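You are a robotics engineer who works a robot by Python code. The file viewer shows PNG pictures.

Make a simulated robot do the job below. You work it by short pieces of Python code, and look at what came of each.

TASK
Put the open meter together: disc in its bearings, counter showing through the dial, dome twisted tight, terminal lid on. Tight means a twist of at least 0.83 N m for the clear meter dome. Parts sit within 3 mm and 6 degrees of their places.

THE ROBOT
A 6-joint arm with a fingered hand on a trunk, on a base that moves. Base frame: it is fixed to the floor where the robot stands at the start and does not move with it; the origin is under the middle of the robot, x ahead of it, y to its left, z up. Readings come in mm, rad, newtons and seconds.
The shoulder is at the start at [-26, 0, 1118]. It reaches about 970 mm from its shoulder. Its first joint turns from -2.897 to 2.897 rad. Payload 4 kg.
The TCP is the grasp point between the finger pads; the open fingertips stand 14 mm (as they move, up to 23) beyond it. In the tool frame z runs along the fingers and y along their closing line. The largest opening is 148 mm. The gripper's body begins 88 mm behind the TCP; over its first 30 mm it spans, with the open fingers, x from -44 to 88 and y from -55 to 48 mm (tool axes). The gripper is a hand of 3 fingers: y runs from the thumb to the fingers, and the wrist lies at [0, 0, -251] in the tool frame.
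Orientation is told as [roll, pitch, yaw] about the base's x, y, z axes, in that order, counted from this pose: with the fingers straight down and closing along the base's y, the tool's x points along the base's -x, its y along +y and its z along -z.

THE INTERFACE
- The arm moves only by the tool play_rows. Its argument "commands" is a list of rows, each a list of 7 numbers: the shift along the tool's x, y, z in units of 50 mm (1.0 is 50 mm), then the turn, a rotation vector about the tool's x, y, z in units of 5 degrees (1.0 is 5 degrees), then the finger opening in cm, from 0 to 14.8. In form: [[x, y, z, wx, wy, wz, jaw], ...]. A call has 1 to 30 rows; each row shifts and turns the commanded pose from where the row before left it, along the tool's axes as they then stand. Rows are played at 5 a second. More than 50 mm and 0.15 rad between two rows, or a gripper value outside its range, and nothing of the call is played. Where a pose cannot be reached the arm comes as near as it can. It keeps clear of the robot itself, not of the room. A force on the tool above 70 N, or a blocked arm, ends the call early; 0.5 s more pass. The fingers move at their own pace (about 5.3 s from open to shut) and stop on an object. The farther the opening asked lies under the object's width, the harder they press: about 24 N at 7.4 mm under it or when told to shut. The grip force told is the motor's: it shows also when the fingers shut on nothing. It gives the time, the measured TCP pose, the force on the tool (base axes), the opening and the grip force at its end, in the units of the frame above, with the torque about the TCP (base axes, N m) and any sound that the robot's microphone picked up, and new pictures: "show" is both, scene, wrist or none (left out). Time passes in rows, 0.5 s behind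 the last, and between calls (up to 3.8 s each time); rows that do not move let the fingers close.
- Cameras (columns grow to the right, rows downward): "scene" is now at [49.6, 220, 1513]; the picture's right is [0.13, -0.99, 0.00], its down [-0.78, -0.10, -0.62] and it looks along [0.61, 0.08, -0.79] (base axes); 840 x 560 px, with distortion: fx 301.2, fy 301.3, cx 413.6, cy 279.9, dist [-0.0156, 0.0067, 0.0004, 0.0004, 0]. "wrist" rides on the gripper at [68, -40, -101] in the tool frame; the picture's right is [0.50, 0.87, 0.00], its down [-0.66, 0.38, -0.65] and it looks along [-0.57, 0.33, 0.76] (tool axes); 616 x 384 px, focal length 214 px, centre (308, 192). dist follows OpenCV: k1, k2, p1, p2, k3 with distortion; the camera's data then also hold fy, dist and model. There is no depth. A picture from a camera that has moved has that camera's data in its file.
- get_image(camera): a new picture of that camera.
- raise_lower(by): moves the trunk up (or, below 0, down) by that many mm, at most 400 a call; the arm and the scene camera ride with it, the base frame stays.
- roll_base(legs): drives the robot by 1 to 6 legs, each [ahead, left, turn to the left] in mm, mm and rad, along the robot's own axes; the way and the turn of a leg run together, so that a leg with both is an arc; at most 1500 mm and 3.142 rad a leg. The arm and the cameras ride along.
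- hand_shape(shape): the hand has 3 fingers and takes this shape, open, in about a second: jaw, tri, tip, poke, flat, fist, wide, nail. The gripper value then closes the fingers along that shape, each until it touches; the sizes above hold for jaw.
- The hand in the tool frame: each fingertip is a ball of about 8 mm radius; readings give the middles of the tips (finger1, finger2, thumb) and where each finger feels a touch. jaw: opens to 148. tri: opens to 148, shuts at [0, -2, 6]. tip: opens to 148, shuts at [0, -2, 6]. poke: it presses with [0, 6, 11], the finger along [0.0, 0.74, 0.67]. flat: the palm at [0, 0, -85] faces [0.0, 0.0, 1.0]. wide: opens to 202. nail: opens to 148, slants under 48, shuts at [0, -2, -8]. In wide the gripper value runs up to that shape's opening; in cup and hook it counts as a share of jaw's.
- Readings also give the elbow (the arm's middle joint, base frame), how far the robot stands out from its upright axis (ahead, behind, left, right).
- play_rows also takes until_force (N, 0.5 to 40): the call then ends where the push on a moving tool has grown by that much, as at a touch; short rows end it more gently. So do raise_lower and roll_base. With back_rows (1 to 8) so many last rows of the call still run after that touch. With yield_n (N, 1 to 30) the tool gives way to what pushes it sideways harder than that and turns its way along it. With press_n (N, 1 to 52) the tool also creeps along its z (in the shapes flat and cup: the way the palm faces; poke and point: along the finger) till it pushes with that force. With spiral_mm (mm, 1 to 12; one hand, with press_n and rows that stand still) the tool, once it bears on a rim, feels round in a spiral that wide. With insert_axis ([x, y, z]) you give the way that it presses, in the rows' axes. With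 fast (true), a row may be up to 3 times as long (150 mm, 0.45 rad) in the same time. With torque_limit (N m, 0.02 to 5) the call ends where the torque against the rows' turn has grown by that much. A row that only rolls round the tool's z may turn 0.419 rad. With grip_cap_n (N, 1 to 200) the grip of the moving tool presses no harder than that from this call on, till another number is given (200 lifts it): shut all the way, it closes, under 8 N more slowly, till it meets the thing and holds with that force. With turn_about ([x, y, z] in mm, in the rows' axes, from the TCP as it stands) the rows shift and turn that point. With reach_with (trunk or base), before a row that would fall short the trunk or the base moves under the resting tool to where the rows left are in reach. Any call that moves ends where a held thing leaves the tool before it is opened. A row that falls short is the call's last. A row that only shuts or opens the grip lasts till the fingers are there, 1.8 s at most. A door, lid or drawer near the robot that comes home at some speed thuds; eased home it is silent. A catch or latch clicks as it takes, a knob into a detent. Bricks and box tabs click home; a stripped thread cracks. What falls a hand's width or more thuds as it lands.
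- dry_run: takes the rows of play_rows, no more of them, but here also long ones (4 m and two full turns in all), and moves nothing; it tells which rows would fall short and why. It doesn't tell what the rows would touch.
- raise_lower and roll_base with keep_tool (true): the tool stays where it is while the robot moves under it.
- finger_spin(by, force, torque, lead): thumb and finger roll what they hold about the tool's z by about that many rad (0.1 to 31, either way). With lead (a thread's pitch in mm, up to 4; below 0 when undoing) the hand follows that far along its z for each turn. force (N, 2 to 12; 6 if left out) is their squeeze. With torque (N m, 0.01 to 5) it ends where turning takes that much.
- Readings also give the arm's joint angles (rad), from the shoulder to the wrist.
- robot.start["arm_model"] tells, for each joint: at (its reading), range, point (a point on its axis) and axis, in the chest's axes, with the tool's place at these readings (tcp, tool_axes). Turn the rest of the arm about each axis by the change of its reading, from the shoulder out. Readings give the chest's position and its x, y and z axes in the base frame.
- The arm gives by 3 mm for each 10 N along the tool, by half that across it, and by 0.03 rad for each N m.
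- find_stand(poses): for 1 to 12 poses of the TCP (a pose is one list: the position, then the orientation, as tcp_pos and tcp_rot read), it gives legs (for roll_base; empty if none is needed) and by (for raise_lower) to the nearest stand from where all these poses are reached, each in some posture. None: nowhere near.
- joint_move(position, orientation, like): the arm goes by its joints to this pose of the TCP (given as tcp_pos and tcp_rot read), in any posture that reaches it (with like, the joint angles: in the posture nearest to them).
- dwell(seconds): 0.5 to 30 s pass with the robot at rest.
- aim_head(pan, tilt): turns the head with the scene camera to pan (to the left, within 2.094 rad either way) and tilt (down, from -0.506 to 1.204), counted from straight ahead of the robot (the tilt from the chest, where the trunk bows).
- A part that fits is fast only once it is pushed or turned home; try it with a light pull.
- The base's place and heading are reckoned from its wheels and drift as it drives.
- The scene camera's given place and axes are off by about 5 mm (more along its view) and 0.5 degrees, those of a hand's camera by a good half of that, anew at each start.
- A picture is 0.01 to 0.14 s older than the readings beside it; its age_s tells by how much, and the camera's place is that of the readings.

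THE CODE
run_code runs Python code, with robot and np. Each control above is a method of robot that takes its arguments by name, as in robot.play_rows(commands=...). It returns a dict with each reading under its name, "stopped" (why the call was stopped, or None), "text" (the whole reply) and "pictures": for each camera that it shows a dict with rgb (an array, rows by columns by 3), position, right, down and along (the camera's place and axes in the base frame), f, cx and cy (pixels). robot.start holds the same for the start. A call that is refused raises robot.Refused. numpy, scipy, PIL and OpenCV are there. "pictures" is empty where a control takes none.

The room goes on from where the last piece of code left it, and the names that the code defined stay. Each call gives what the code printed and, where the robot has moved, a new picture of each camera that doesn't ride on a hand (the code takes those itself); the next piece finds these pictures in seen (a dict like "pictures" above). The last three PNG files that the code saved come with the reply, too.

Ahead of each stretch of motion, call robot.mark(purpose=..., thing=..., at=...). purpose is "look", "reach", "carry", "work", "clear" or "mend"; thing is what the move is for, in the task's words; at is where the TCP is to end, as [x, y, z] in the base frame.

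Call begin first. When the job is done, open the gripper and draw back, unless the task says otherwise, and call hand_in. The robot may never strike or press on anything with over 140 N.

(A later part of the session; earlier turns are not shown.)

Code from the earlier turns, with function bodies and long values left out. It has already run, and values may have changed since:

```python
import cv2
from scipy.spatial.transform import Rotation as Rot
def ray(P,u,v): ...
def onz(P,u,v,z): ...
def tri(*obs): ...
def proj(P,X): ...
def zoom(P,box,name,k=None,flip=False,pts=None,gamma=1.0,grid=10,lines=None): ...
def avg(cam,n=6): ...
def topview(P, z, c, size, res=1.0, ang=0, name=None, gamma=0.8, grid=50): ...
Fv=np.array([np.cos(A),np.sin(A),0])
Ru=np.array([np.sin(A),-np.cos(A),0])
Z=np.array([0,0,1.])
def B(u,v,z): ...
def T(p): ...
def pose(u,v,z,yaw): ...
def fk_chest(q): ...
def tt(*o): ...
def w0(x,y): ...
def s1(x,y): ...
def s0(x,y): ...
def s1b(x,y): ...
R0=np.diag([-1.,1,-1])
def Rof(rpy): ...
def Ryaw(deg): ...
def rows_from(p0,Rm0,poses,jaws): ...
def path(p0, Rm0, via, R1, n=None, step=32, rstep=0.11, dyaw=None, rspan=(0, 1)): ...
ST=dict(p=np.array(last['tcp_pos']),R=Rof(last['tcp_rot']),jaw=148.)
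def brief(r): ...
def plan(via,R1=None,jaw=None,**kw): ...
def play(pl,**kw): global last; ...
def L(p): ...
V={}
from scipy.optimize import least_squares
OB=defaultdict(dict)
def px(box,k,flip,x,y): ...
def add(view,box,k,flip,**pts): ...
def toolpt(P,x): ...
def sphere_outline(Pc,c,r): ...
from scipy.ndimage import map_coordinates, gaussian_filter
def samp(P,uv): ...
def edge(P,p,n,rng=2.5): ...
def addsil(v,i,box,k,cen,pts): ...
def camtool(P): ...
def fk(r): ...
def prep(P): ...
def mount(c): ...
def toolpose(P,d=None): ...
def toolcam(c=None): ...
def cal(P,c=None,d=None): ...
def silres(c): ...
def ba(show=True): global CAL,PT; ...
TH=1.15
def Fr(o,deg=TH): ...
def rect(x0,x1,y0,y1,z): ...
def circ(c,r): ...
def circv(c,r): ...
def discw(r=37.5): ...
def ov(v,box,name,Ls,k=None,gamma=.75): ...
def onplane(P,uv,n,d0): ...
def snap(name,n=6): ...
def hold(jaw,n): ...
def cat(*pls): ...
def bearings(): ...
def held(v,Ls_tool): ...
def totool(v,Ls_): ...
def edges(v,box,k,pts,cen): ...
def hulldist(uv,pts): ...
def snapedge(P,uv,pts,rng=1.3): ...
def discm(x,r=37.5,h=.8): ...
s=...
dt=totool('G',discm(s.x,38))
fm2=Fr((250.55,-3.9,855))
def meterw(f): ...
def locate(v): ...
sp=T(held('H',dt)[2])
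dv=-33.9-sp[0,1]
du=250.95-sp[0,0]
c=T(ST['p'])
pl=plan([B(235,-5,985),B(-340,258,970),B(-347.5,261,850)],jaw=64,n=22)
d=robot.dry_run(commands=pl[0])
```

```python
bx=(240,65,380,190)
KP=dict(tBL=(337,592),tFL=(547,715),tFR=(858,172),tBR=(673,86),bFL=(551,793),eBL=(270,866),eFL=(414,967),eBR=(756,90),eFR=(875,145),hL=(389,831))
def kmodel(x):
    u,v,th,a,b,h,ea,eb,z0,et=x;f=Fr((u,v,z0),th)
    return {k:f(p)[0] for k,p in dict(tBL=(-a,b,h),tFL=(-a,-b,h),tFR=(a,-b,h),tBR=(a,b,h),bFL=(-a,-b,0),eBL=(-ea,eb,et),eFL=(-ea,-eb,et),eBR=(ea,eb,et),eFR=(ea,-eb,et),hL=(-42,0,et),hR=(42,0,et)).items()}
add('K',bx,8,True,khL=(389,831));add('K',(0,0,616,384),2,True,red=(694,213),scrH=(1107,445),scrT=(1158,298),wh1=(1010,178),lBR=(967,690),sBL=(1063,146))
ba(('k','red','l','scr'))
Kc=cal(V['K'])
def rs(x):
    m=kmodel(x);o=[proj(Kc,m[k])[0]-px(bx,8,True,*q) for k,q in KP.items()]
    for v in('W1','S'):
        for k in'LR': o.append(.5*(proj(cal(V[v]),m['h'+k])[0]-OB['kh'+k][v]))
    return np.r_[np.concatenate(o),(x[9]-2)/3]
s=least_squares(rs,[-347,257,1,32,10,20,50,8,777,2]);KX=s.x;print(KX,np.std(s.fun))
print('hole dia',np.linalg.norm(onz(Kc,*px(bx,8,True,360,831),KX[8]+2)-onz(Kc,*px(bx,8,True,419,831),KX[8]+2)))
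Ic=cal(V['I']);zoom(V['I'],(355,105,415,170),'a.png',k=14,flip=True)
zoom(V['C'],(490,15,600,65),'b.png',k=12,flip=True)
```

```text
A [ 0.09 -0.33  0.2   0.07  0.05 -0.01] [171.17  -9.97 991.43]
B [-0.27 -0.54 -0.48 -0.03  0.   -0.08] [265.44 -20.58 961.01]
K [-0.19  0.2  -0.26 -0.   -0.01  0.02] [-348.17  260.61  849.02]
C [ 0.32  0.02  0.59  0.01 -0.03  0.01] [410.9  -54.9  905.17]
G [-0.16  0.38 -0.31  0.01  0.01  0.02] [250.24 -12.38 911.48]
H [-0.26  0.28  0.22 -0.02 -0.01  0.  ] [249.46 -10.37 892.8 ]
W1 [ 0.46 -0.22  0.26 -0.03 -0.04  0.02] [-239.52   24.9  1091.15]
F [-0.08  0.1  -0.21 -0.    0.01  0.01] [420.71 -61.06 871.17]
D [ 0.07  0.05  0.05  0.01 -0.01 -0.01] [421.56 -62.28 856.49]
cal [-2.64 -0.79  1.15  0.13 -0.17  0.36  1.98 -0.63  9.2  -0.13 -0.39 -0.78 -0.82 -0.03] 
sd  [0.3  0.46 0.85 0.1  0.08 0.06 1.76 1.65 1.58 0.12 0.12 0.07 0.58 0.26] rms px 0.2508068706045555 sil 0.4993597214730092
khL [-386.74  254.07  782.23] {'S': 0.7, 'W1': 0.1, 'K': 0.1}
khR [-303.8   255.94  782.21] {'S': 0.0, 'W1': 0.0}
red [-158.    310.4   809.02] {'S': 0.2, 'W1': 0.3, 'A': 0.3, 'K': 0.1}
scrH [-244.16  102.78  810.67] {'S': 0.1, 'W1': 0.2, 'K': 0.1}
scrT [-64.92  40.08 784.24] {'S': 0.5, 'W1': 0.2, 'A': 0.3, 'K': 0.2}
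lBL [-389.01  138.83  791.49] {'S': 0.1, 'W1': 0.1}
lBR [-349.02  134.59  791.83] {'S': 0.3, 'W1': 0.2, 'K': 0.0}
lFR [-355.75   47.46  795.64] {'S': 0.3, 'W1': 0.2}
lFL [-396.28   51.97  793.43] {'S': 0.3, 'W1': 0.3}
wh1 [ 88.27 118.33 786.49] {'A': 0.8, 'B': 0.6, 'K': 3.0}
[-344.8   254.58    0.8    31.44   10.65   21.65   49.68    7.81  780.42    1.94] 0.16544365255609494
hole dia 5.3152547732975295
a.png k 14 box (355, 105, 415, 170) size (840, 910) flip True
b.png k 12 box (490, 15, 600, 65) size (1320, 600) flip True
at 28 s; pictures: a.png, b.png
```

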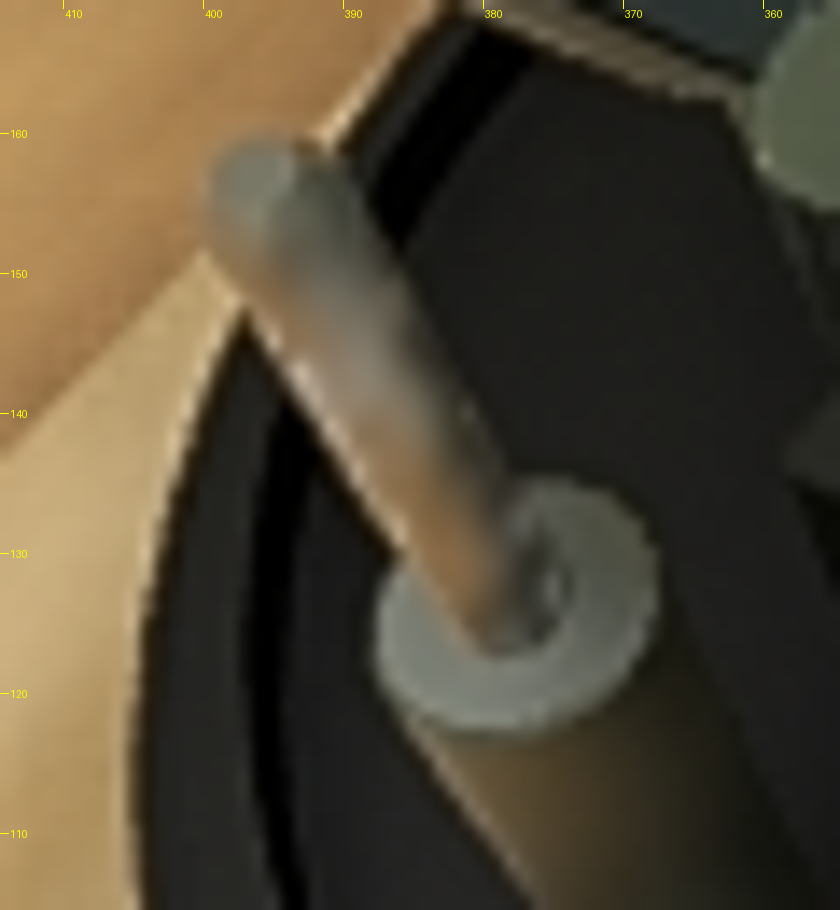

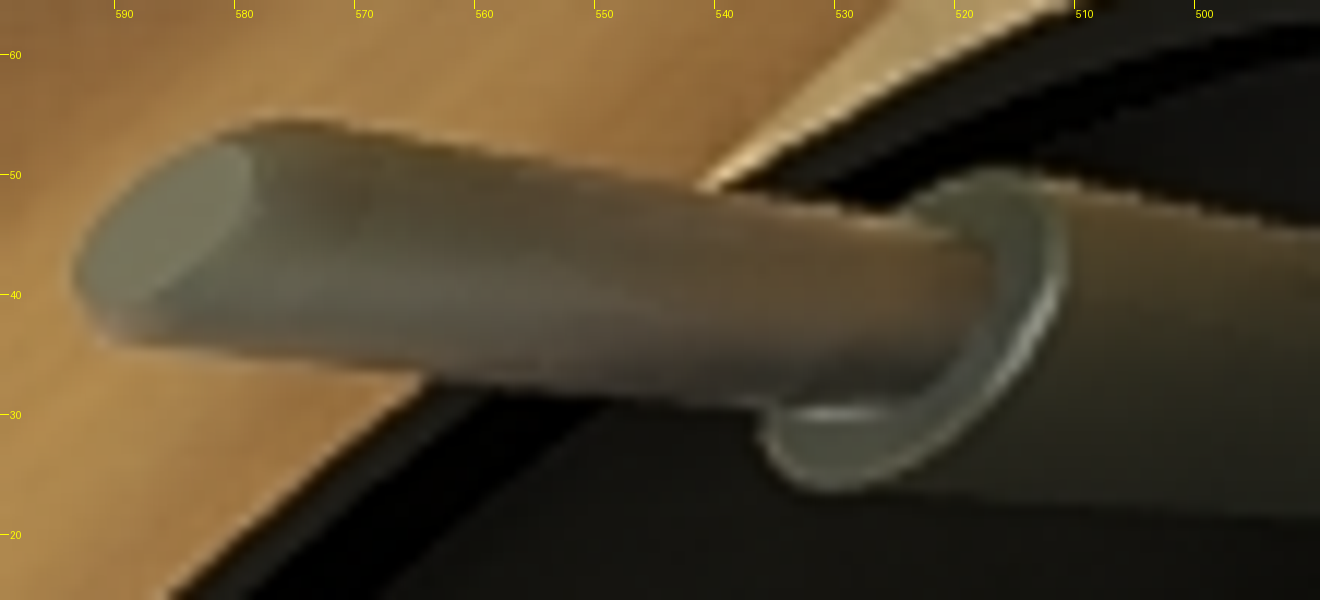

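```python
OB['wh1'].pop('K')
g=B(-344.6,260.6,802.8)
robot.mark(purpose='reach',thing='counter',at=L(g))
play(plan([B(-344.6,260.6,830),g],Ryaw(-59),jaw=42,n=6));snap('L')
def kw_(f,a=32,b=11,h=22): return [f(l) for l in(rect(-a,a,-b,b,h),rect(-50,-a,-8,8,2),rect(a,50,-8,8,2),circ((-42,0,2),2.7),circ((42,0,2),2.7))]
fk_=Fr((KX[0],KX[1],KX[8]),KX[2])
ov('L',(220,70,400,230),'a.png',kw_(fk_))
play(hold(0,3),grip_cap_n=12);snap('M')
ov('M',(220,70,400,230),'b.png',kw_(fk_))
```

```text
t 29.3 T [-344.36  259.55  805.  ] rot [  0.     0.06 -59.01] F [0.2, 0.3, 0.1] M [-0.02, 0.01, -0.01] gap 42.5 ff 0.1 stop None
   fingertips: [[25.2, 14.4, 5.6], [-25.0, 13.3, 6.1], [0.3, -28.6, 6.2]] | joint angles: [-0.501, 1.089, 0.0, 0.942, -0.079, 0.988, 0.536] | joints allow a turn about the tool's z of: [2.443, -3.491] | trunk travel left (down, up): [-268.0, 49.0]
   cmd [-344.6  260.6  802.8]
  snap L [-345.36  259.7   804.54] [  0.02   0.08 -59.03]
a.png k 6 box (220, 70, 400, 230) size (1080, 960) flip True
t 31.1 T [-344.45  259.6   804.9 ] rot [  0.     0.06 -59.01] F [-0.2, 0.3, -0.4] M [-0.03, 0.0, -0.01] gap 26.8 ff 12.0 stop None
   mean force: [0.03, 0.11, 0.11] | fingertips: [[6.6, 9.5, 2.5], [-6.7, 8.6, 1.9], [-0.4, -23.8, 6.6]] | touch: [[7.0, 2.9, 3.7], [-7.6, 3.3, 3.4], [-0.2, -18.3, 5.7]] | joint angles: [-0.501, 1.089, 0.0, 0.942, -0.079, 0.986, 0.536] | joints allow a turn about the tool's z of: [2.443, -3.491] | trunk travel left (down, up): [-268.0, 49.0]
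   cmd [-344.6  260.6  802.8]
  snap M [-345.47  259.85  804.47] [  0.02   0.08 -59.03]
b.png k 6 box (220, 70, 400, 230) size (1080, 960) flip True
at 31 s; pictures: scene, a.png, b.png
```

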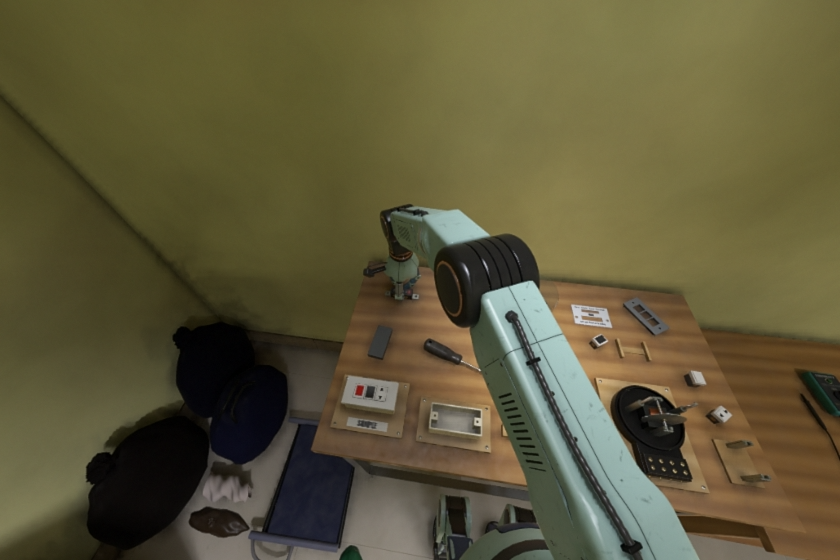

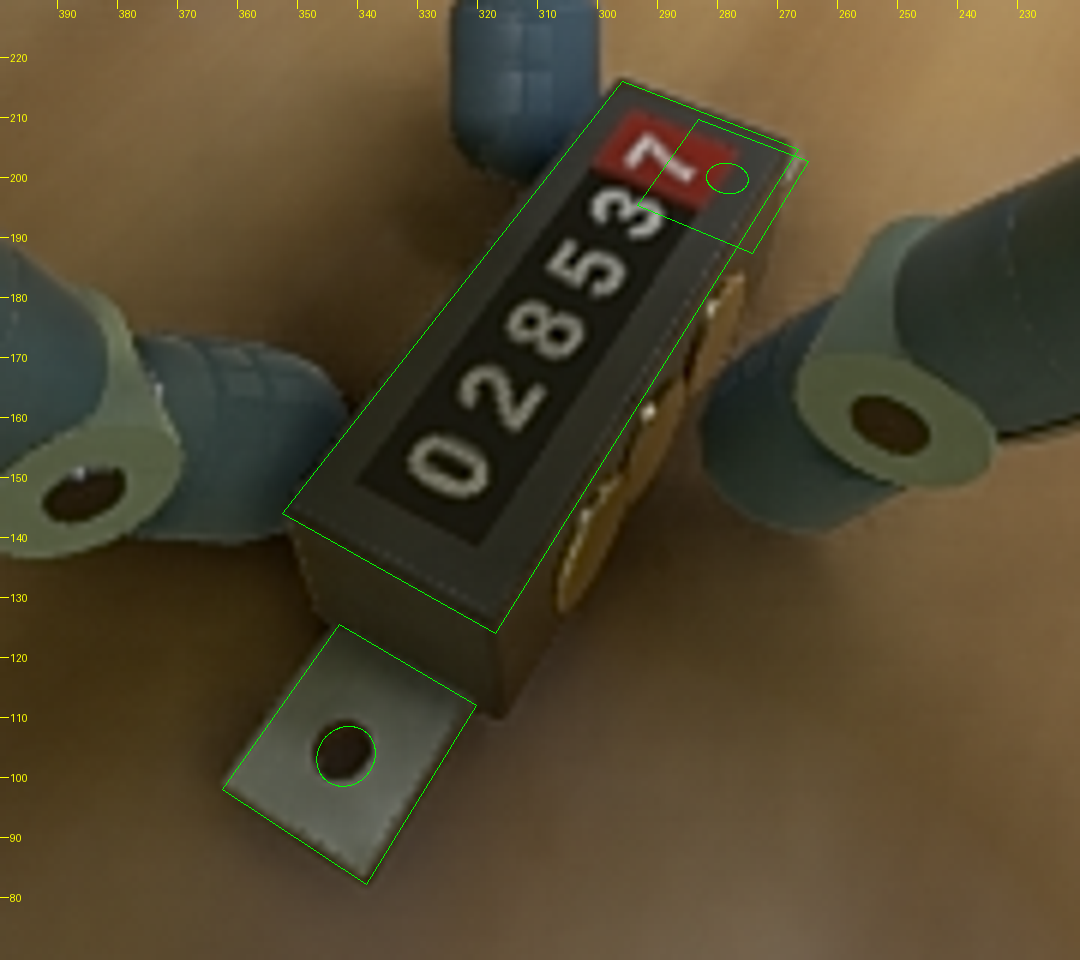

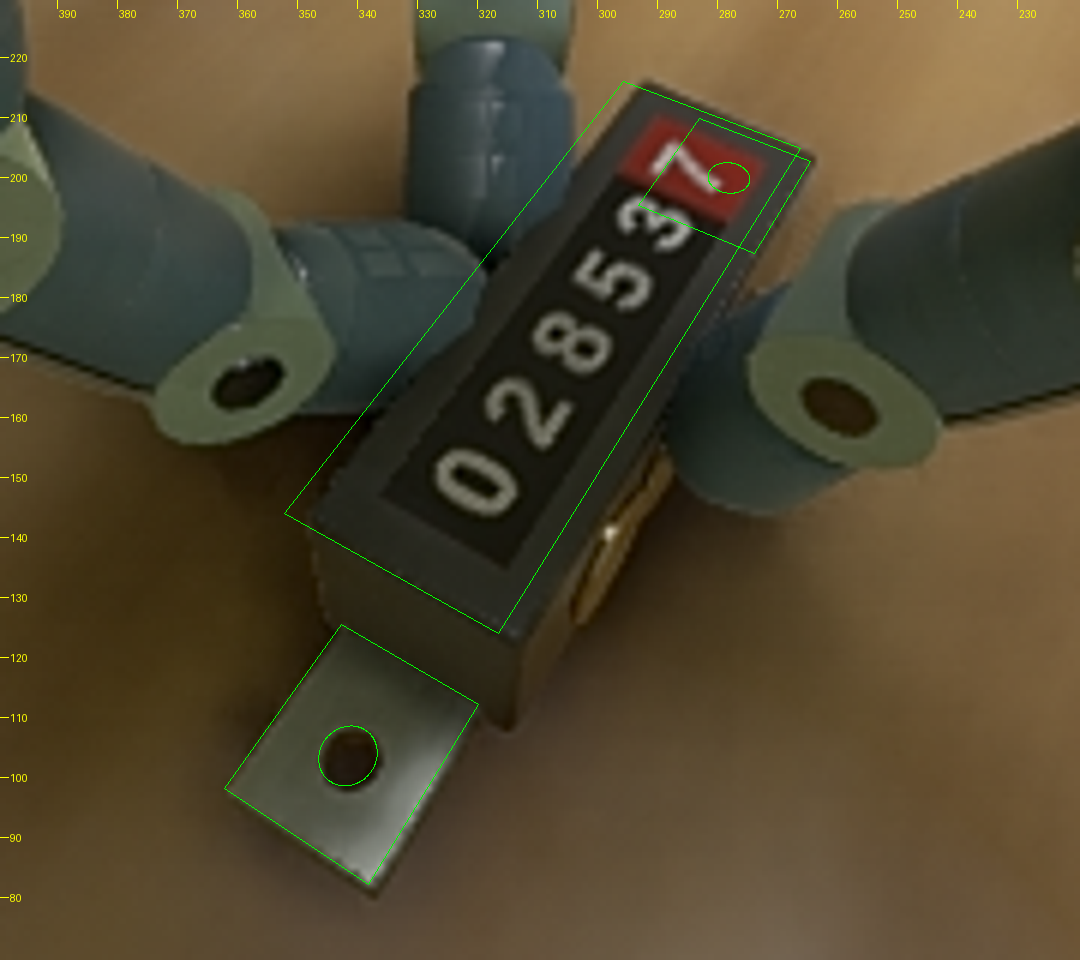

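```python
g=B(-344.2,260.9,797.3)
robot.mark(purpose='mend',thing='counter',at=L(g))
play(hold(39,1))
play(plan([g],n=2))
play(hold(22,3),grip_cap_n=14);snap('M')
ov('M',(220,70,400,240),'b.png',kw_(fk_))
```

```text
t 32.3 T [-344.5   259.52  805.1 ] rot [  0.     0.06 -59.01] F [0.3, -1.3, -0.1] M [-0.04, 0.0, 0.01] gap 38.6 ff 0.2 stop None
   mean force: [-0.14, 0.12, 0.01] | fingertips: [[23.2, 13.7, 5.5], [-22.3, 14.0, 6.4], [-0.7, -28.0, 5.9]] | joint angles: [-0.501, 1.089, 0.0, 0.942, -0.079, 0.986, 0.536] | joints allow a turn about the tool's z of: [2.443, -3.491] | trunk travel left (down, up): [-268.0, 49.0]
   cmd [-344.6  260.6  802.8]
t 32.9 T [-346.12  261.5   798.8 ] rot [  0.     0.06 -59.01] F [0.3, 0.4, 0.3] M [0.05, 0.0, 0.0] gap 38.7 ff 0.1 stop None
   fingertips: [[24.1, 14.3, 5.9], [-22.6, 14.0, 6.3], [-0.7, -28.0, 5.9]] | joint angles: [-0.499, 1.101, 0.0, 0.932, -0.077, 0.986, 0.534] | joints allow a turn about the tool's z of: [2.443, -3.491] | trunk travel left (down, up): [-268.0, 49.0]
   cmd [-344.2  260.9  797.3]
t 34.6 T [-346.16  261.63  799.  ] rot [  0.     0.06 -59.01] F [0.8, -0.5, -0.3] M [-0.05, -0.01, 0.0] gap 26.6 ff 14.0 stop None
   mean force: [0.0, -0.1, 0.08] | fingertips: [[9.0, 10.0, 2.2], [-9.2, 9.3, 2.3], [-0.1, -22.4, 5.5]] | touch: [[9.1, 4.6, 4.6], [-10.4, 4.2, 4.9], [0.1, -17.6, 6.1]] | joint angles: [-0.499, 1.101, 0.0, 0.934, -0.079, 0.984, 0.534] | joints allow a turn about the tool's z of: [2.443, -3.491] | trunk travel left (down, up): [-268.0, 49.0]
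   cmd [-344.2  260.9  797.3]
  snap M [-345.74  260.88  798.92] [  0.04   0.12 -59.  ]
b.png k 5 box (220, 70, 400, 240) size (900, 850) flip True
at 35 s; pictures: scene, b.png
```

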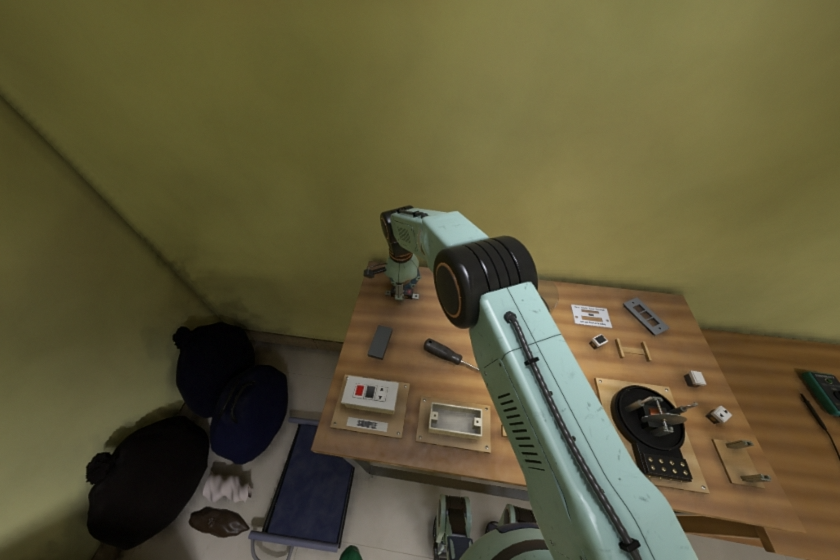

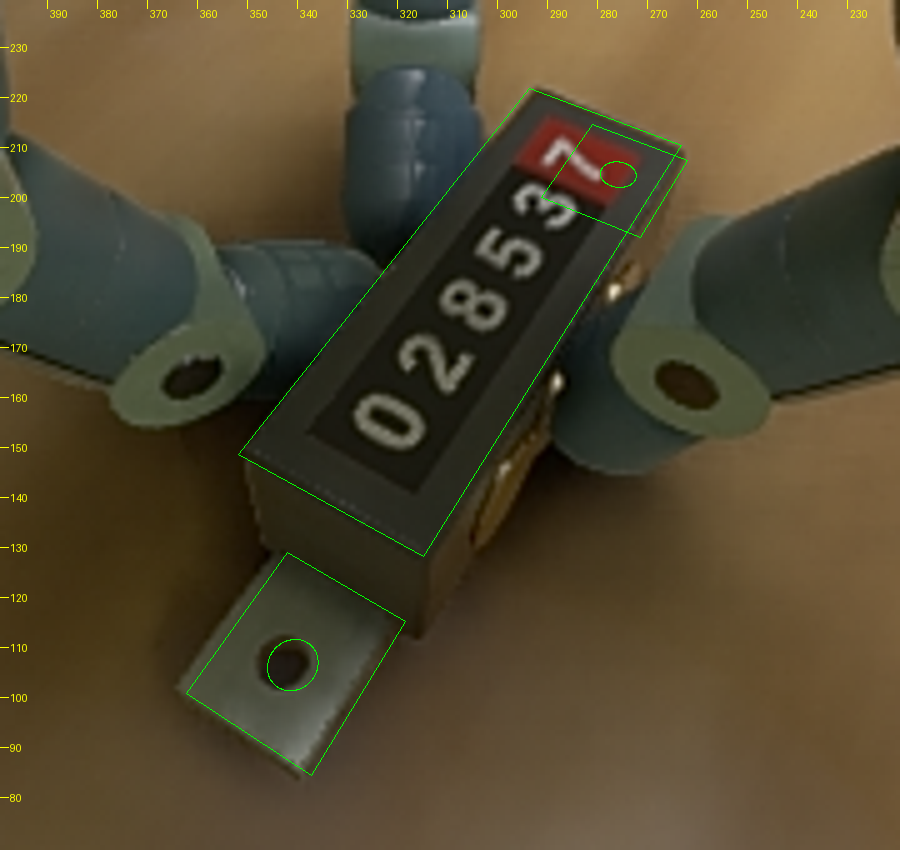

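```python
robot.mark(purpose='carry',thing='counter',at=L(B(250,16,898)))
play(plan([B(-344,260,835),B(-325,252,860)],n=5));snap('N')
zoom(V['N'],(240,75,385,230),'a.png',k=7,flip=True,gamma=.6)
```

```text
t 36.1 T [-326.58  251.14  860.5 ] rot [  0.     0.17 -59.01] F [0.3, 0.0, -0.6] M [0.01, -0.01, 0.02] gap 26.7 ff 13.7 stop None
   fingertips: [[9.5, 8.6, 3.1], [-9.2, 9.3, 2.3], [-0.1, -22.4, 5.5]] | touch: [[10.3, 3.0, 5.2], [-10.2, 2.5, 4.3], [-0.7, -19.5, 6.4]] | joint angles: [-0.489, 0.937, 0.0, 1.086, -0.075, 0.995, 0.52] | joints allow a turn about the tool's z of: [2.443, -3.491] | trunk travel left (down, up): [-268.0, 49.0]
   cmd [-325.  252.  860.]
  snap N [-327.02  250.5   860.06] [ -0.03   0.2  -59.01]
a.png k 7 box (240, 75, 385, 230) size (1015, 1085) flip True
at 36 s; pictures: scene, a.png
```

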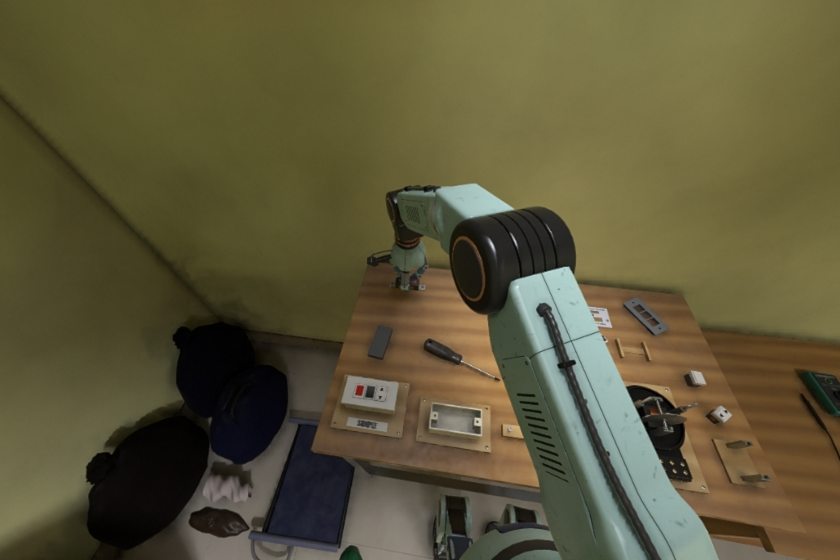

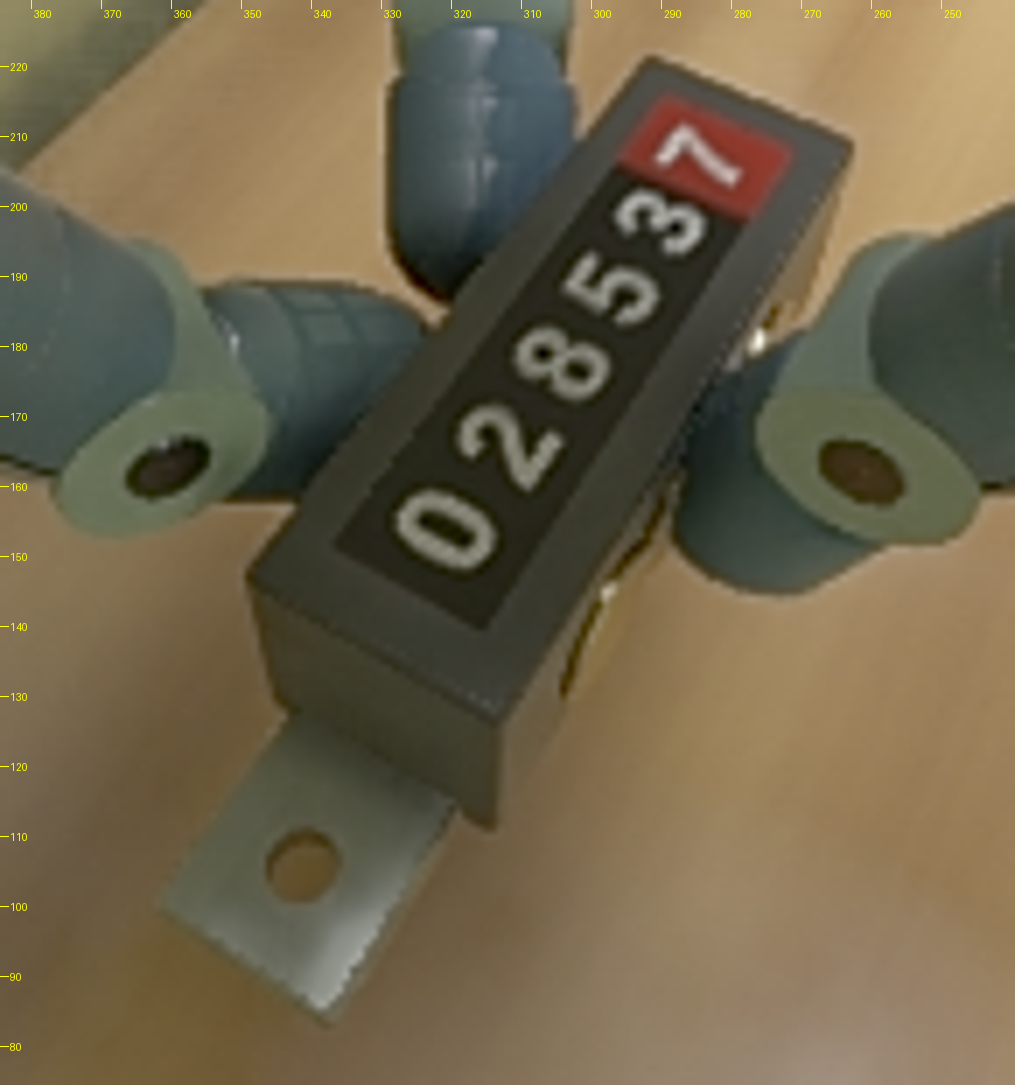

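```python
def polymask(uv):
    m=np.zeros((384,616),np.uint8);cv2.fillPoly(m,[np.round(uv).astype(np.int32)],1);return m
def gray(P): return P['rgb'].mean(2).astype(np.float32)
def ecc(Pa,Pb,qa,qb,poly):
    H=cv2.getPerspectiveTransform(np.float32(qa),np.float32(qb))
    ys,xs=np.nonzero(polymask(np.array(poly)));pa=np.stack([xs,ys],1).astype(np.float32)[None];ga=gaussian_filter(gray(Pa),.7)[ys,xs];gb=gaussian_filter(gray(Pb),.7);ga=(ga-ga.mean())/ga.std()
    def Hm(x):
        return cv2.findHomography(np.array(qa,float),np.array(qb,float)+x.reshape(4,2))[0]
    def rs(x):
        q=cv2.perspectiveTransform(pa.astype(float),Hm(x))[0];b=map_coordinates(gb,[q[:,1],q[:,0]],order=1);return (b-b.mean())/b.std()-ga
    s=least_squares(lambda x:rs(x-10),np.zeros(8)+10,diff_step=2e-3);print('ecc rms',np.std(s.fun),s.x-10);return Hm(s.x-10)
def Hap(H,q): return cv2.perspectiveTransform(np.array(q,float)[None],H)[0]
def circfit(P,c,r,n=24):
    E=np.array([edge(P,np.array(c)+r*np.array([np.cos(a),np.sin(a)]),[np.cos(a),np.sin(a)],1.8)[0] for a in np.arange(n)*2*np.pi/n])
    e=cv2.fitEllipse(E.astype(np.float32));return np.array(e[0]),e[1]
bK=(240,65,380,190);bL=(220,70,400,230);bN=(240,75,385,230)
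qK=[px(bK,8,True,*q) for q in[(407,565),(533,637),(803,180),(682,126)]]
qL=[px(bL,6,True,*q) for q in[(356,481),(479,549),(738,151),(630,108)]]
qN=[px(bN,7,True,*q) for q in[(332,547),(485,632),(796,148),(668,91)]]
HK=ecc(V['L'],V['K'],qL,qK,qL);HN=ecc(V['L'],V['N'],qL,qN,qL)
qK=Hap(HK,qL);qN=Hap(HN,qL)
hK=circfit(V['K'],px(bK,8,True,389,831),3.8);hL=circfit(V['L'],px(bL,6,True,343,752),5);hN=circfit(V['N'],px(bN,7,True,304,866),5.2);print(hK,hL,hN)
for i in range(4): OB['kq%d'%i]={'K':tuple(qK[i]),'L':tuple(qL[i])}
OB['khL']['K']=tuple(hK[0]);OB['khL']['L']=tuple(hL[0])
add('K',bK,8,True,keB=(270,866),keF=(414,967),ktBL=(337,592),ktBR=(673,86),ktFR=(858,172),kbFL=(551,793))
add('L',bL,6,True,keB=(222,786),keF=(365,881),ktBL=(284,510),ktBR=(620,79),ktFR=(797,149),kbFL=(499,720))
ba(('k','pin','sh'))
```

```text
ecc rms 0.26438922 [ 0.24  0.25  0.08 -0.33  0.62  0.21 -0.02  0.18]
ecc rms 0.11283981 [-0.    0.29  0.2  -0.05  0.41 -0.3   0.79 -0.19]
(array([330.85,  85.48]), (7.204251289367676, 8.074872016906738)) (array([342.49, 104.45]), (9.443244934082031, 10.566025733947754)) (array([341.25, 105.74]), (10.159782409667969, 11.277900695800781))
A [ 0.12 -0.37  0.25  0.06  0.04 -0.01] [171.22  -9.96 991.48]
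B [-0.27 -0.56 -0.34 -0.02  0.01 -0.07] [265.45 -20.6  961.14]
K [-0.14  0.2  -0.17  0.02 -0.01 -0.  ] [-348.15  260.65  849.11]
C [ 0.33  0.02  0.53  0.   -0.02  0.02] [410.91 -54.89 905.11]
G [-0.15  0.4  -0.25  0.01  0.01  0.02] [250.23 -12.36 911.54]
H [-0.25  0.3   0.28 -0.02 -0.01  0.  ] [249.45 -10.34 892.86]
W1 [ 0.54 -0.12  0.42 -0.02 -0.06  0.02] [-239.56   25.02 1091.31]
L [-0.12 -0.13 -0.42 -0.01  0.    0.01] [-345.31  259.53  804.13]
F [-0.09  0.12 -0.24 -0.    0.01  0.01] [420.69 -61.06 871.14]
D [ 0.06  0.08  0.01  0.01 -0.01 -0.01] [421.52 -62.28 856.45]
cal [-2.71 -0.73  1.15  0.16 -0.15  0.39  2.05 -0.92  9.1  -0.14 -0.4  -0.77 -0.69 -0.02] 
sd  [0.29 0.46 0.84 0.09 0.07 0.05 1.76 1.66 1.57 0.12 0.12 0.07 0.57 0.26] rms px 0.19249304231280756 sil 0.4975095463047732
pinL [208.51   9.75 892.2 ] {'A': 0.1, 'B': 0.1, 'G': 0.2, 'H': 0.2}
pinR [292.34  10.49 893.53] {'A': 0.2, 'B': 0.2, 'S': 0.2, 'C': 0.1}
shL [208.37   8.87 858.56] {'A': 0.5, 'B': 0.2, 'G': 0.0, 'H': 0.3}
shR [291.96  10.19 858.34] {'A': 0.1, 'B': 0.1, 'C': 0.0}
khL [-386.76  254.07  782.92] {'S': 0.7, 'W1': 0.2, 'K': 0.1, 'L': 0.2}
khR [-303.94  256.18  782.05] {'S': 0.1, 'W1': 0.0}
kq0 [-371.84  260.41  804.21] {'K': 0.1, 'L': 0.1}
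kq1 [-372.14  247.32  805.15] {'K': 0.1, 'L': 0.1}
kq2 [-319.32  248.41  805.28] {'K': 0.0, 'L': 0.0}
kq3 [-319.14  261.65  805.  ] {'K': 0.1, 'L': 0.1}
keB [-394.69  261.55  783.09] {'K': 0.3, 'L': 0.2}
keF [-394.08  246.71  779.22] {'K': 0.1, 'L': 0.1}
ktBL [-376.89  264.39  803.41] {'K': 0.2, 'L': 0.2}
ktBR [-314.63  265.26  804.04] {'K': 0.0, 'L': 0.0}
ktFR [-314.47  243.6   803.81] {'K': 0.2, 'L': 0.2}
kbFL [-376.06  243.77  779.96] {'K': 0.2, 'L': 0.1}
at 36 s; pictures: none, as the robot has not moved
```

```python
TB=np.stack([Ru,Fv,Z],1)
def kpts(d):
    a,b,h,la,lb,lh,ea,eb=d
    return dict(kq0=(-la,lb,lh),kq1=(-la,-lb,lh),kq2=(la,-lb,lh),kq3=(la,lb,lh),khL=(-42,0,2),keB=(-ea,eb,1.5),keF=(-ea,-eb,.5),ktBL=(-a,b,h),ktBR=(a,b,h),ktFR=(a,-b,h),kbFL=(-a,-b,0))
oN={('kq%d'%i):qN[i] for i in range(4)};oN['khL']=hN[0]
for k,q in dict(keB=(159,905),keF=(328,1022),ktBL=(244,573),ktBR=(651,53),ktFR=(857,143),kbFL=(496,834)).items(): oN[k]=np.array(px(bN,7,True,*q))
def rs(x):
    m=kpts(x[:8]);f=Fr(x[8:11],x[11]);o=[]
    for v,w,off in(('L',1,0),('K',.7,x[18:21])):
        Pc=cal(V[v]);o+=[w*(proj(Pc,f(m[k])+off)[0]-OB[k][v]) for k in m]
    Pc=cal(V['N']);Rm=TB@Rot.from_rotvec(np.radians(x[15:18])).as_matrix()
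    o+=[proj(Pc,B(*x[12:15])+Rm@np.array(m[k]))[0]-oN[k] for k in m]
    return np.r_[np.concatenate(o),x[18:21]*.4]
s=least_squares(rs,[32,11,22,27,6.7,22.5,50,8,-345,254,779,1,-326,245,840,0,0,1,0,0,0]);x=s.x;print(x,np.std(s.fun));print(np.sqrt(np.diag(np.linalg.inv(s.jac.T@s.jac)))*.25)
KD=x[:8];p,Rt=toolpose(V['N']);KIN=(Rt.T@(B(*x[12:15])-p),Rt.T@TB@Rot.from_rotvec(np.radians(x[15:18])).as_matrix());print(KIN)
def tool_for(IN,o,deg=TH,rv=(0,0)):
    Ro=TB@Rot.from_rotvec(np.radians([0,0,deg])).as_matrix()@Rot.from_rotvec(np.radians([*rv,0])).as_matrix();Rt=Ro@IN[1].T;return B(*o)-Rt@IN[0],Rt
p,Rt=tool_for(KIN,(250.4,10.1,900),.9);print(T(p),np.degrees(Rot.from_matrix(Rt@R0).as_euler('xyz')))
```

```text
[  31.7    10.81   21.42   26.8     6.49   22.63   49.71    7.71 -344.79  254.72  781.06    0.9  -326.57  244.08  842.62    3.73   -0.53    0.89
    0.13   -0.04   -0.64] 0.2543204658838912
[0.09 0.06 0.31 0.09 0.05 0.3  0.12 0.07 0.17 0.12 0.5  0.08 0.18 0.17 0.49 0.34 0.24 0.13 0.15 0.1  0.35]
(array([-0.4 , -6.42, 17.43]), array([[-1.  , -0.  ,  0.01],
       [-0.  ,  1.  , -0.07],
       [-0.01, -0.07, -1.  ]]))
[250.1   17.65 916.98] [ -3.76   0.76 -59.03]
at 36 s; pictures: none, as the robot has not moved
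```

```python
p,Rt=tool_for(KIN,(250.9,10.1,898),.9,(0,-.2))
robot.mark(purpose='carry',thing='counter',at=L(p-19*Z))
pl=plan([B(-270,225,965),B(250,17.6,975),p],Rt,n=20)
d=robot.dry_run(commands=pl[0]);print(d['text'])
play(pl);snap('O')
def kwire():
    a,b,h,la,lb,lh,ea,eb=KD
    return [rect(-a,a,-b,b,h),rect(-la,la,-lb,lb,lh),rect(-ea,-a,-eb,eb,2),circ((-42,0,2),2.7),circ((42,0,2),2.7)]
def inhand(v,IN,Ls_): return held(v,[IN[0]+np.atleast_2d(l)@IN[1].T for l in Ls_])
ov('O',(200,40,420,235),'a.png',meterw(fm2)+inhand('O',KIN,kwire()))
zoom(V['O'],(200,40,420,235),'b.png',k=6,flip=True,gamma=.7)
zoom(avg('scene'),(600,365,740,465),'c.png',k=9,gamma=.7)
```

```text
every row is in reach
fingertips at the last pose, as now bent (base frame): [[693.0, 205.0, 912.0], [703.0, 188.0, 913.0], [670.0, 180.0, 911.0]]
t 40.6 T [248.4   15.24 916.4 ] rot [ -3.61   0.86 -58.9 ] F [0.0, -0.5, -1.1] M [0.01, 0.04, 0.03] gap 24.9 ff 9.2 stop None
   fingertips: [[7.1, 9.8, 1.8], [-9.3, 10.0, 1.3], [0.0, -22.3, 6.3]] | touch: [[8.5, 6.0, 4.3], [-8.9, 4.7, 3.9], [0.1, -16.7, 6.2]] | joint angles: [0.667, 0.394, 0.0, 2.021, 0.091, 0.675, -0.744] | joints allow a turn about the tool's z of: [3.665, -2.269] | trunk travel left (down, up): [-268.0, 49.0]
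   cmd [250.54  17.65 914.98]
  snap O [249.26  15.49 916.41] [ -3.64   0.83 -58.95]
a.png k 5 box (200, 40, 420, 235) size (1100, 975) flip True
b.png k 6 box (200, 40, 420, 235) size (1320, 1170) flip True
noise 1.079819665138904
c.png k 9 box (600, 365, 740, 465) size (1260, 900) flip False
at 41 s; pictures: scene, a.png, b.png, c.png
```

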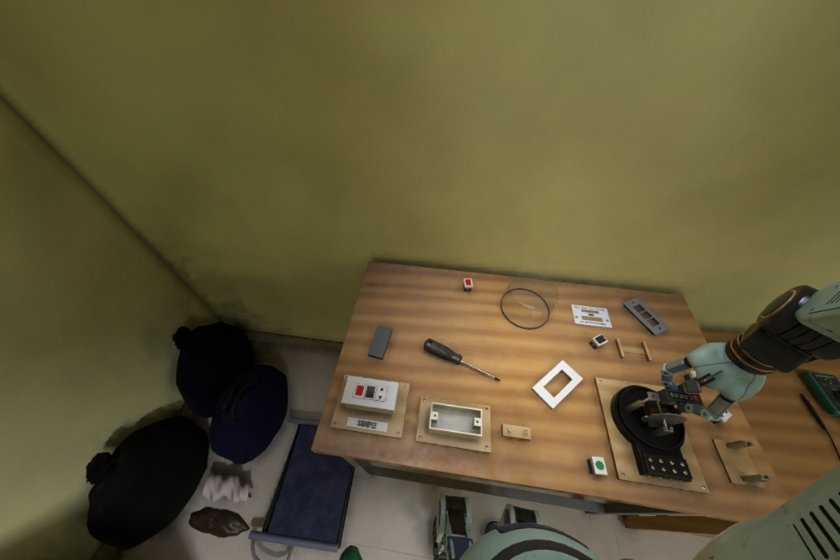

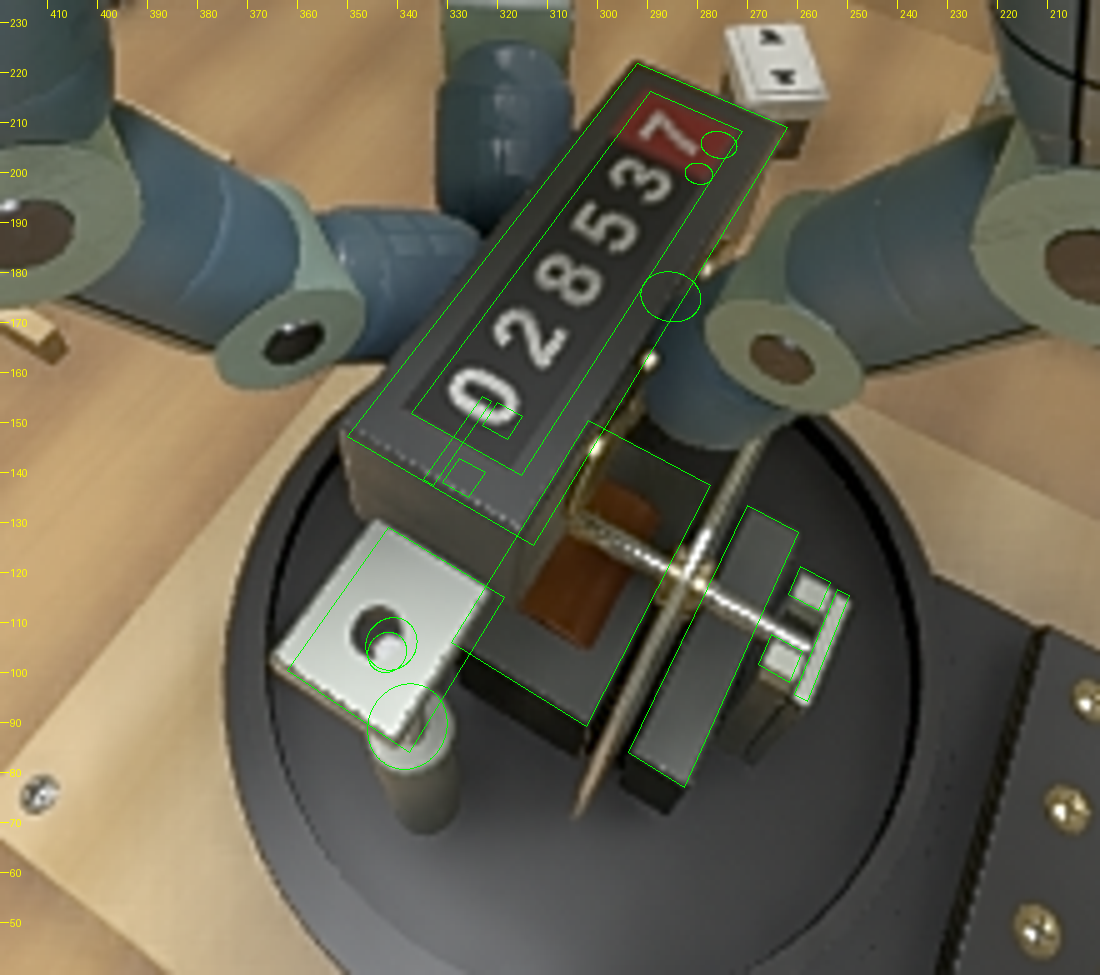

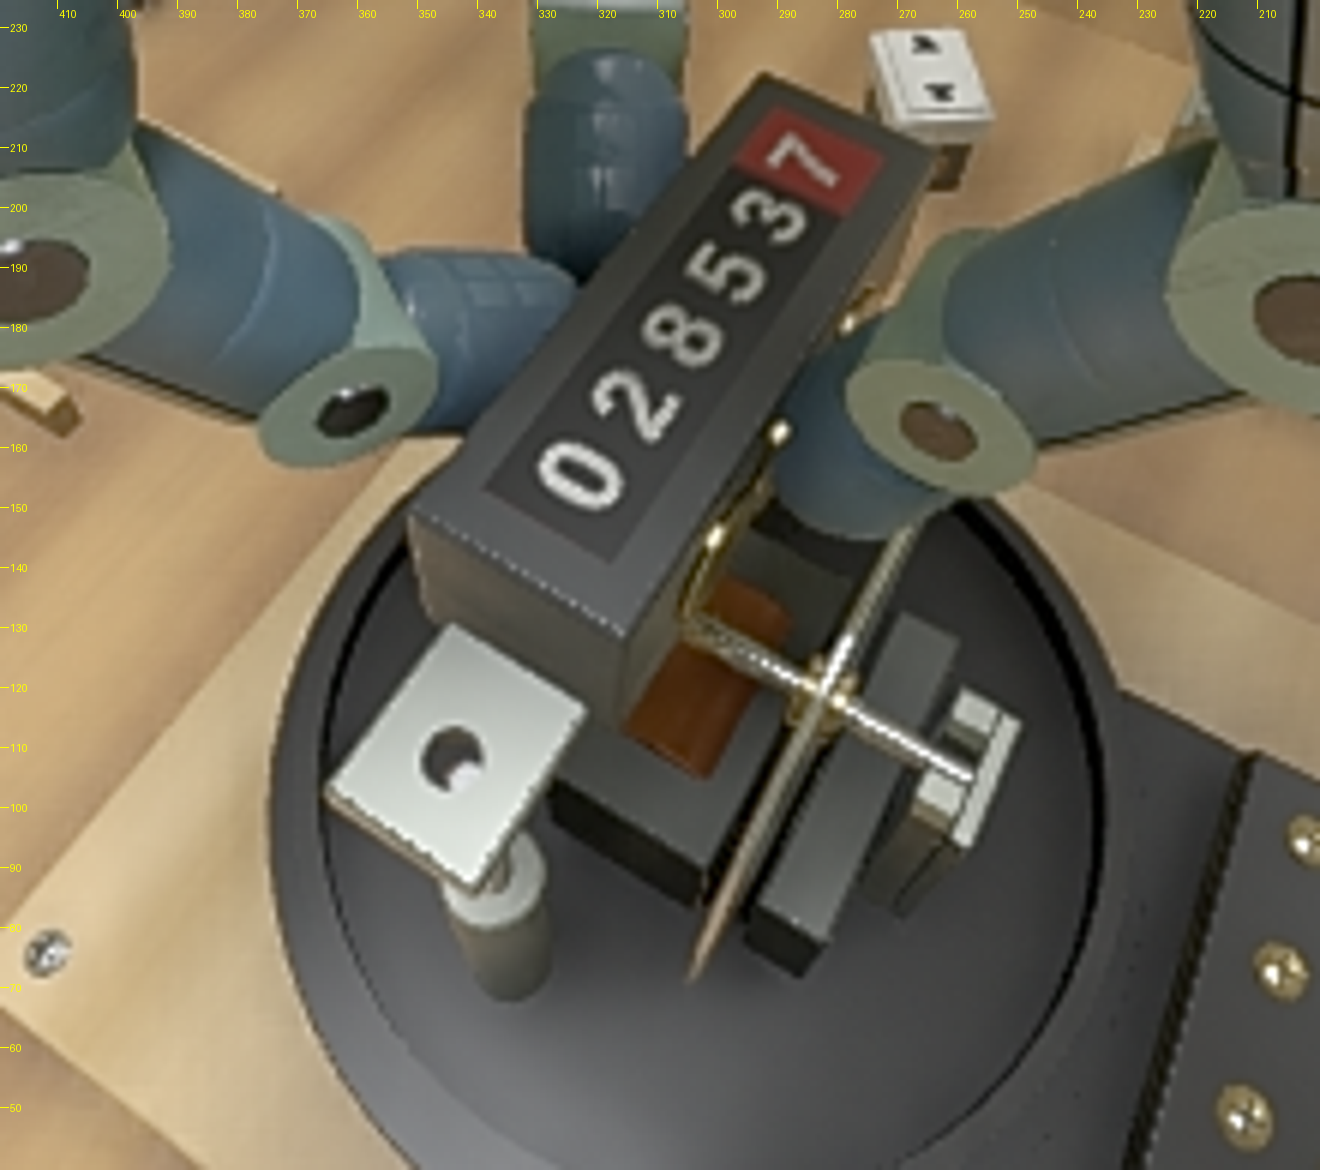

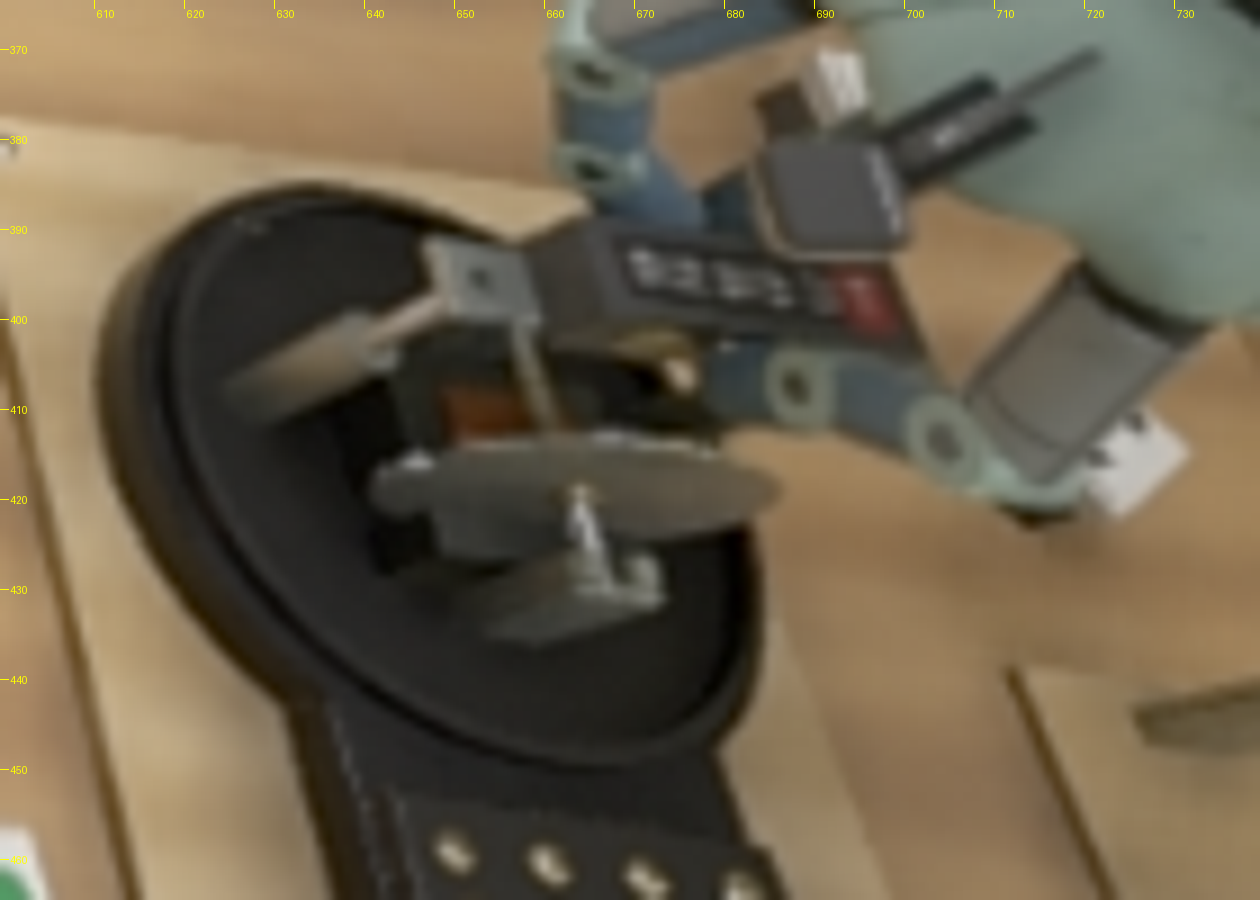

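```python
bO=(200,40,420,235)
add('O',bO,6,True,sBL=(46,954),t3=(1244,1117),t4x=(1281,971),nL=(938,792),nR=(973,711),mBR=(905,613),mBL=(753,905),mFL=(822,943),eL=(963,840),eR=(1012,718),cFL=(704,868),pinL=(466,777))
for n in('t1','t2','t3','t4'): print(n,proj(cal(V['O']),B(*PT[n])))
print(OB['t3']['O'],OB['t4x']['O'])
OB['t2']['O']=OB['t3']['O'];OB['t3']['O']=OB.pop('t4x')['O']
locate('O')
def kfit(v,q,hc,extra,x0):
    H=ecc(V['L'],V[v],qL,q,qL);q=Hap(H,qL);o={('kq%d'%i):q[i] for i in range(4)};o['khL']=hc;o.update(extra);m=kpts(KD);Pc=cal(V[v])
    s=least_squares(lambda x:np.concatenate([proj(Pc,B(*x[:3])+TB@Rot.from_rotvec(np.radians(x[3:])).as_matrix()@np.array(m[k]))[0]-o[k] for k in o]),x0);x=s.x
    p,Rt=toolpose(V[v]);IN=(Rt.T@(B(*x[:3])-p),Rt.T@TB@Rot.from_rotvec(np.radians(x[3:])).as_matrix())
    print('counter',x,np.std(s.fun),'holes',T(inhand(v,IN,[[(-42,0,1),(42,0,1)]])[0]));return IN
KIN=kfit('O',[px(bO,6,True,*q) for q in[(481,487),(611,562),(885,159),(777,106)]],px(bO,6,True,452,760),{k:np.array(px(bO,6,True,*q)) for k,q in dict(keB=(324,792),keF=(472,895),ktBL=(407,510),ktBR=(762,71),ktFR=(938,151),kbFL=(622,735)).items()},[250,10,899,0,0,1])
print(PT['pinL'],PT['pinR'])
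```

```text
t1 [[218.81  21.53]]
t2 [[212.18  48.73]]
t3 [[206.17  72.96]]
t4 [[201.33  94.85]]
(212.16666666666666, 48.33333333333334) (206.0, 72.66666666666666)
locate O [249.38  15.61 916.46] {'sBL': 0.6, 'pinL': 0.9, 'cFL': 0.9, 'mBL': 0.3, 'mBR': 0.4, 'mFL': 0.2, 'nL': 0.2, 'nR': 0.7, 't2': 0.1, 't3': 0.1, 'eL': 0.4, 'eR': 0.4}
ecc rms 0.72958124 [ 0.28 -0.25 -0.08 -0.28  0.64 -0.24  0.42  0.29]
counter [249.56   9.53 899.62   1.19   0.33   0.4 ] 0.37953567946945105 holes [[207.57   9.22 900.85]
 [291.57   9.8  900.38]]
[208.51   9.75 892.2 ] [292.34  10.49 893.53]
at 41 s; pictures: none, as the robot has not moved
```

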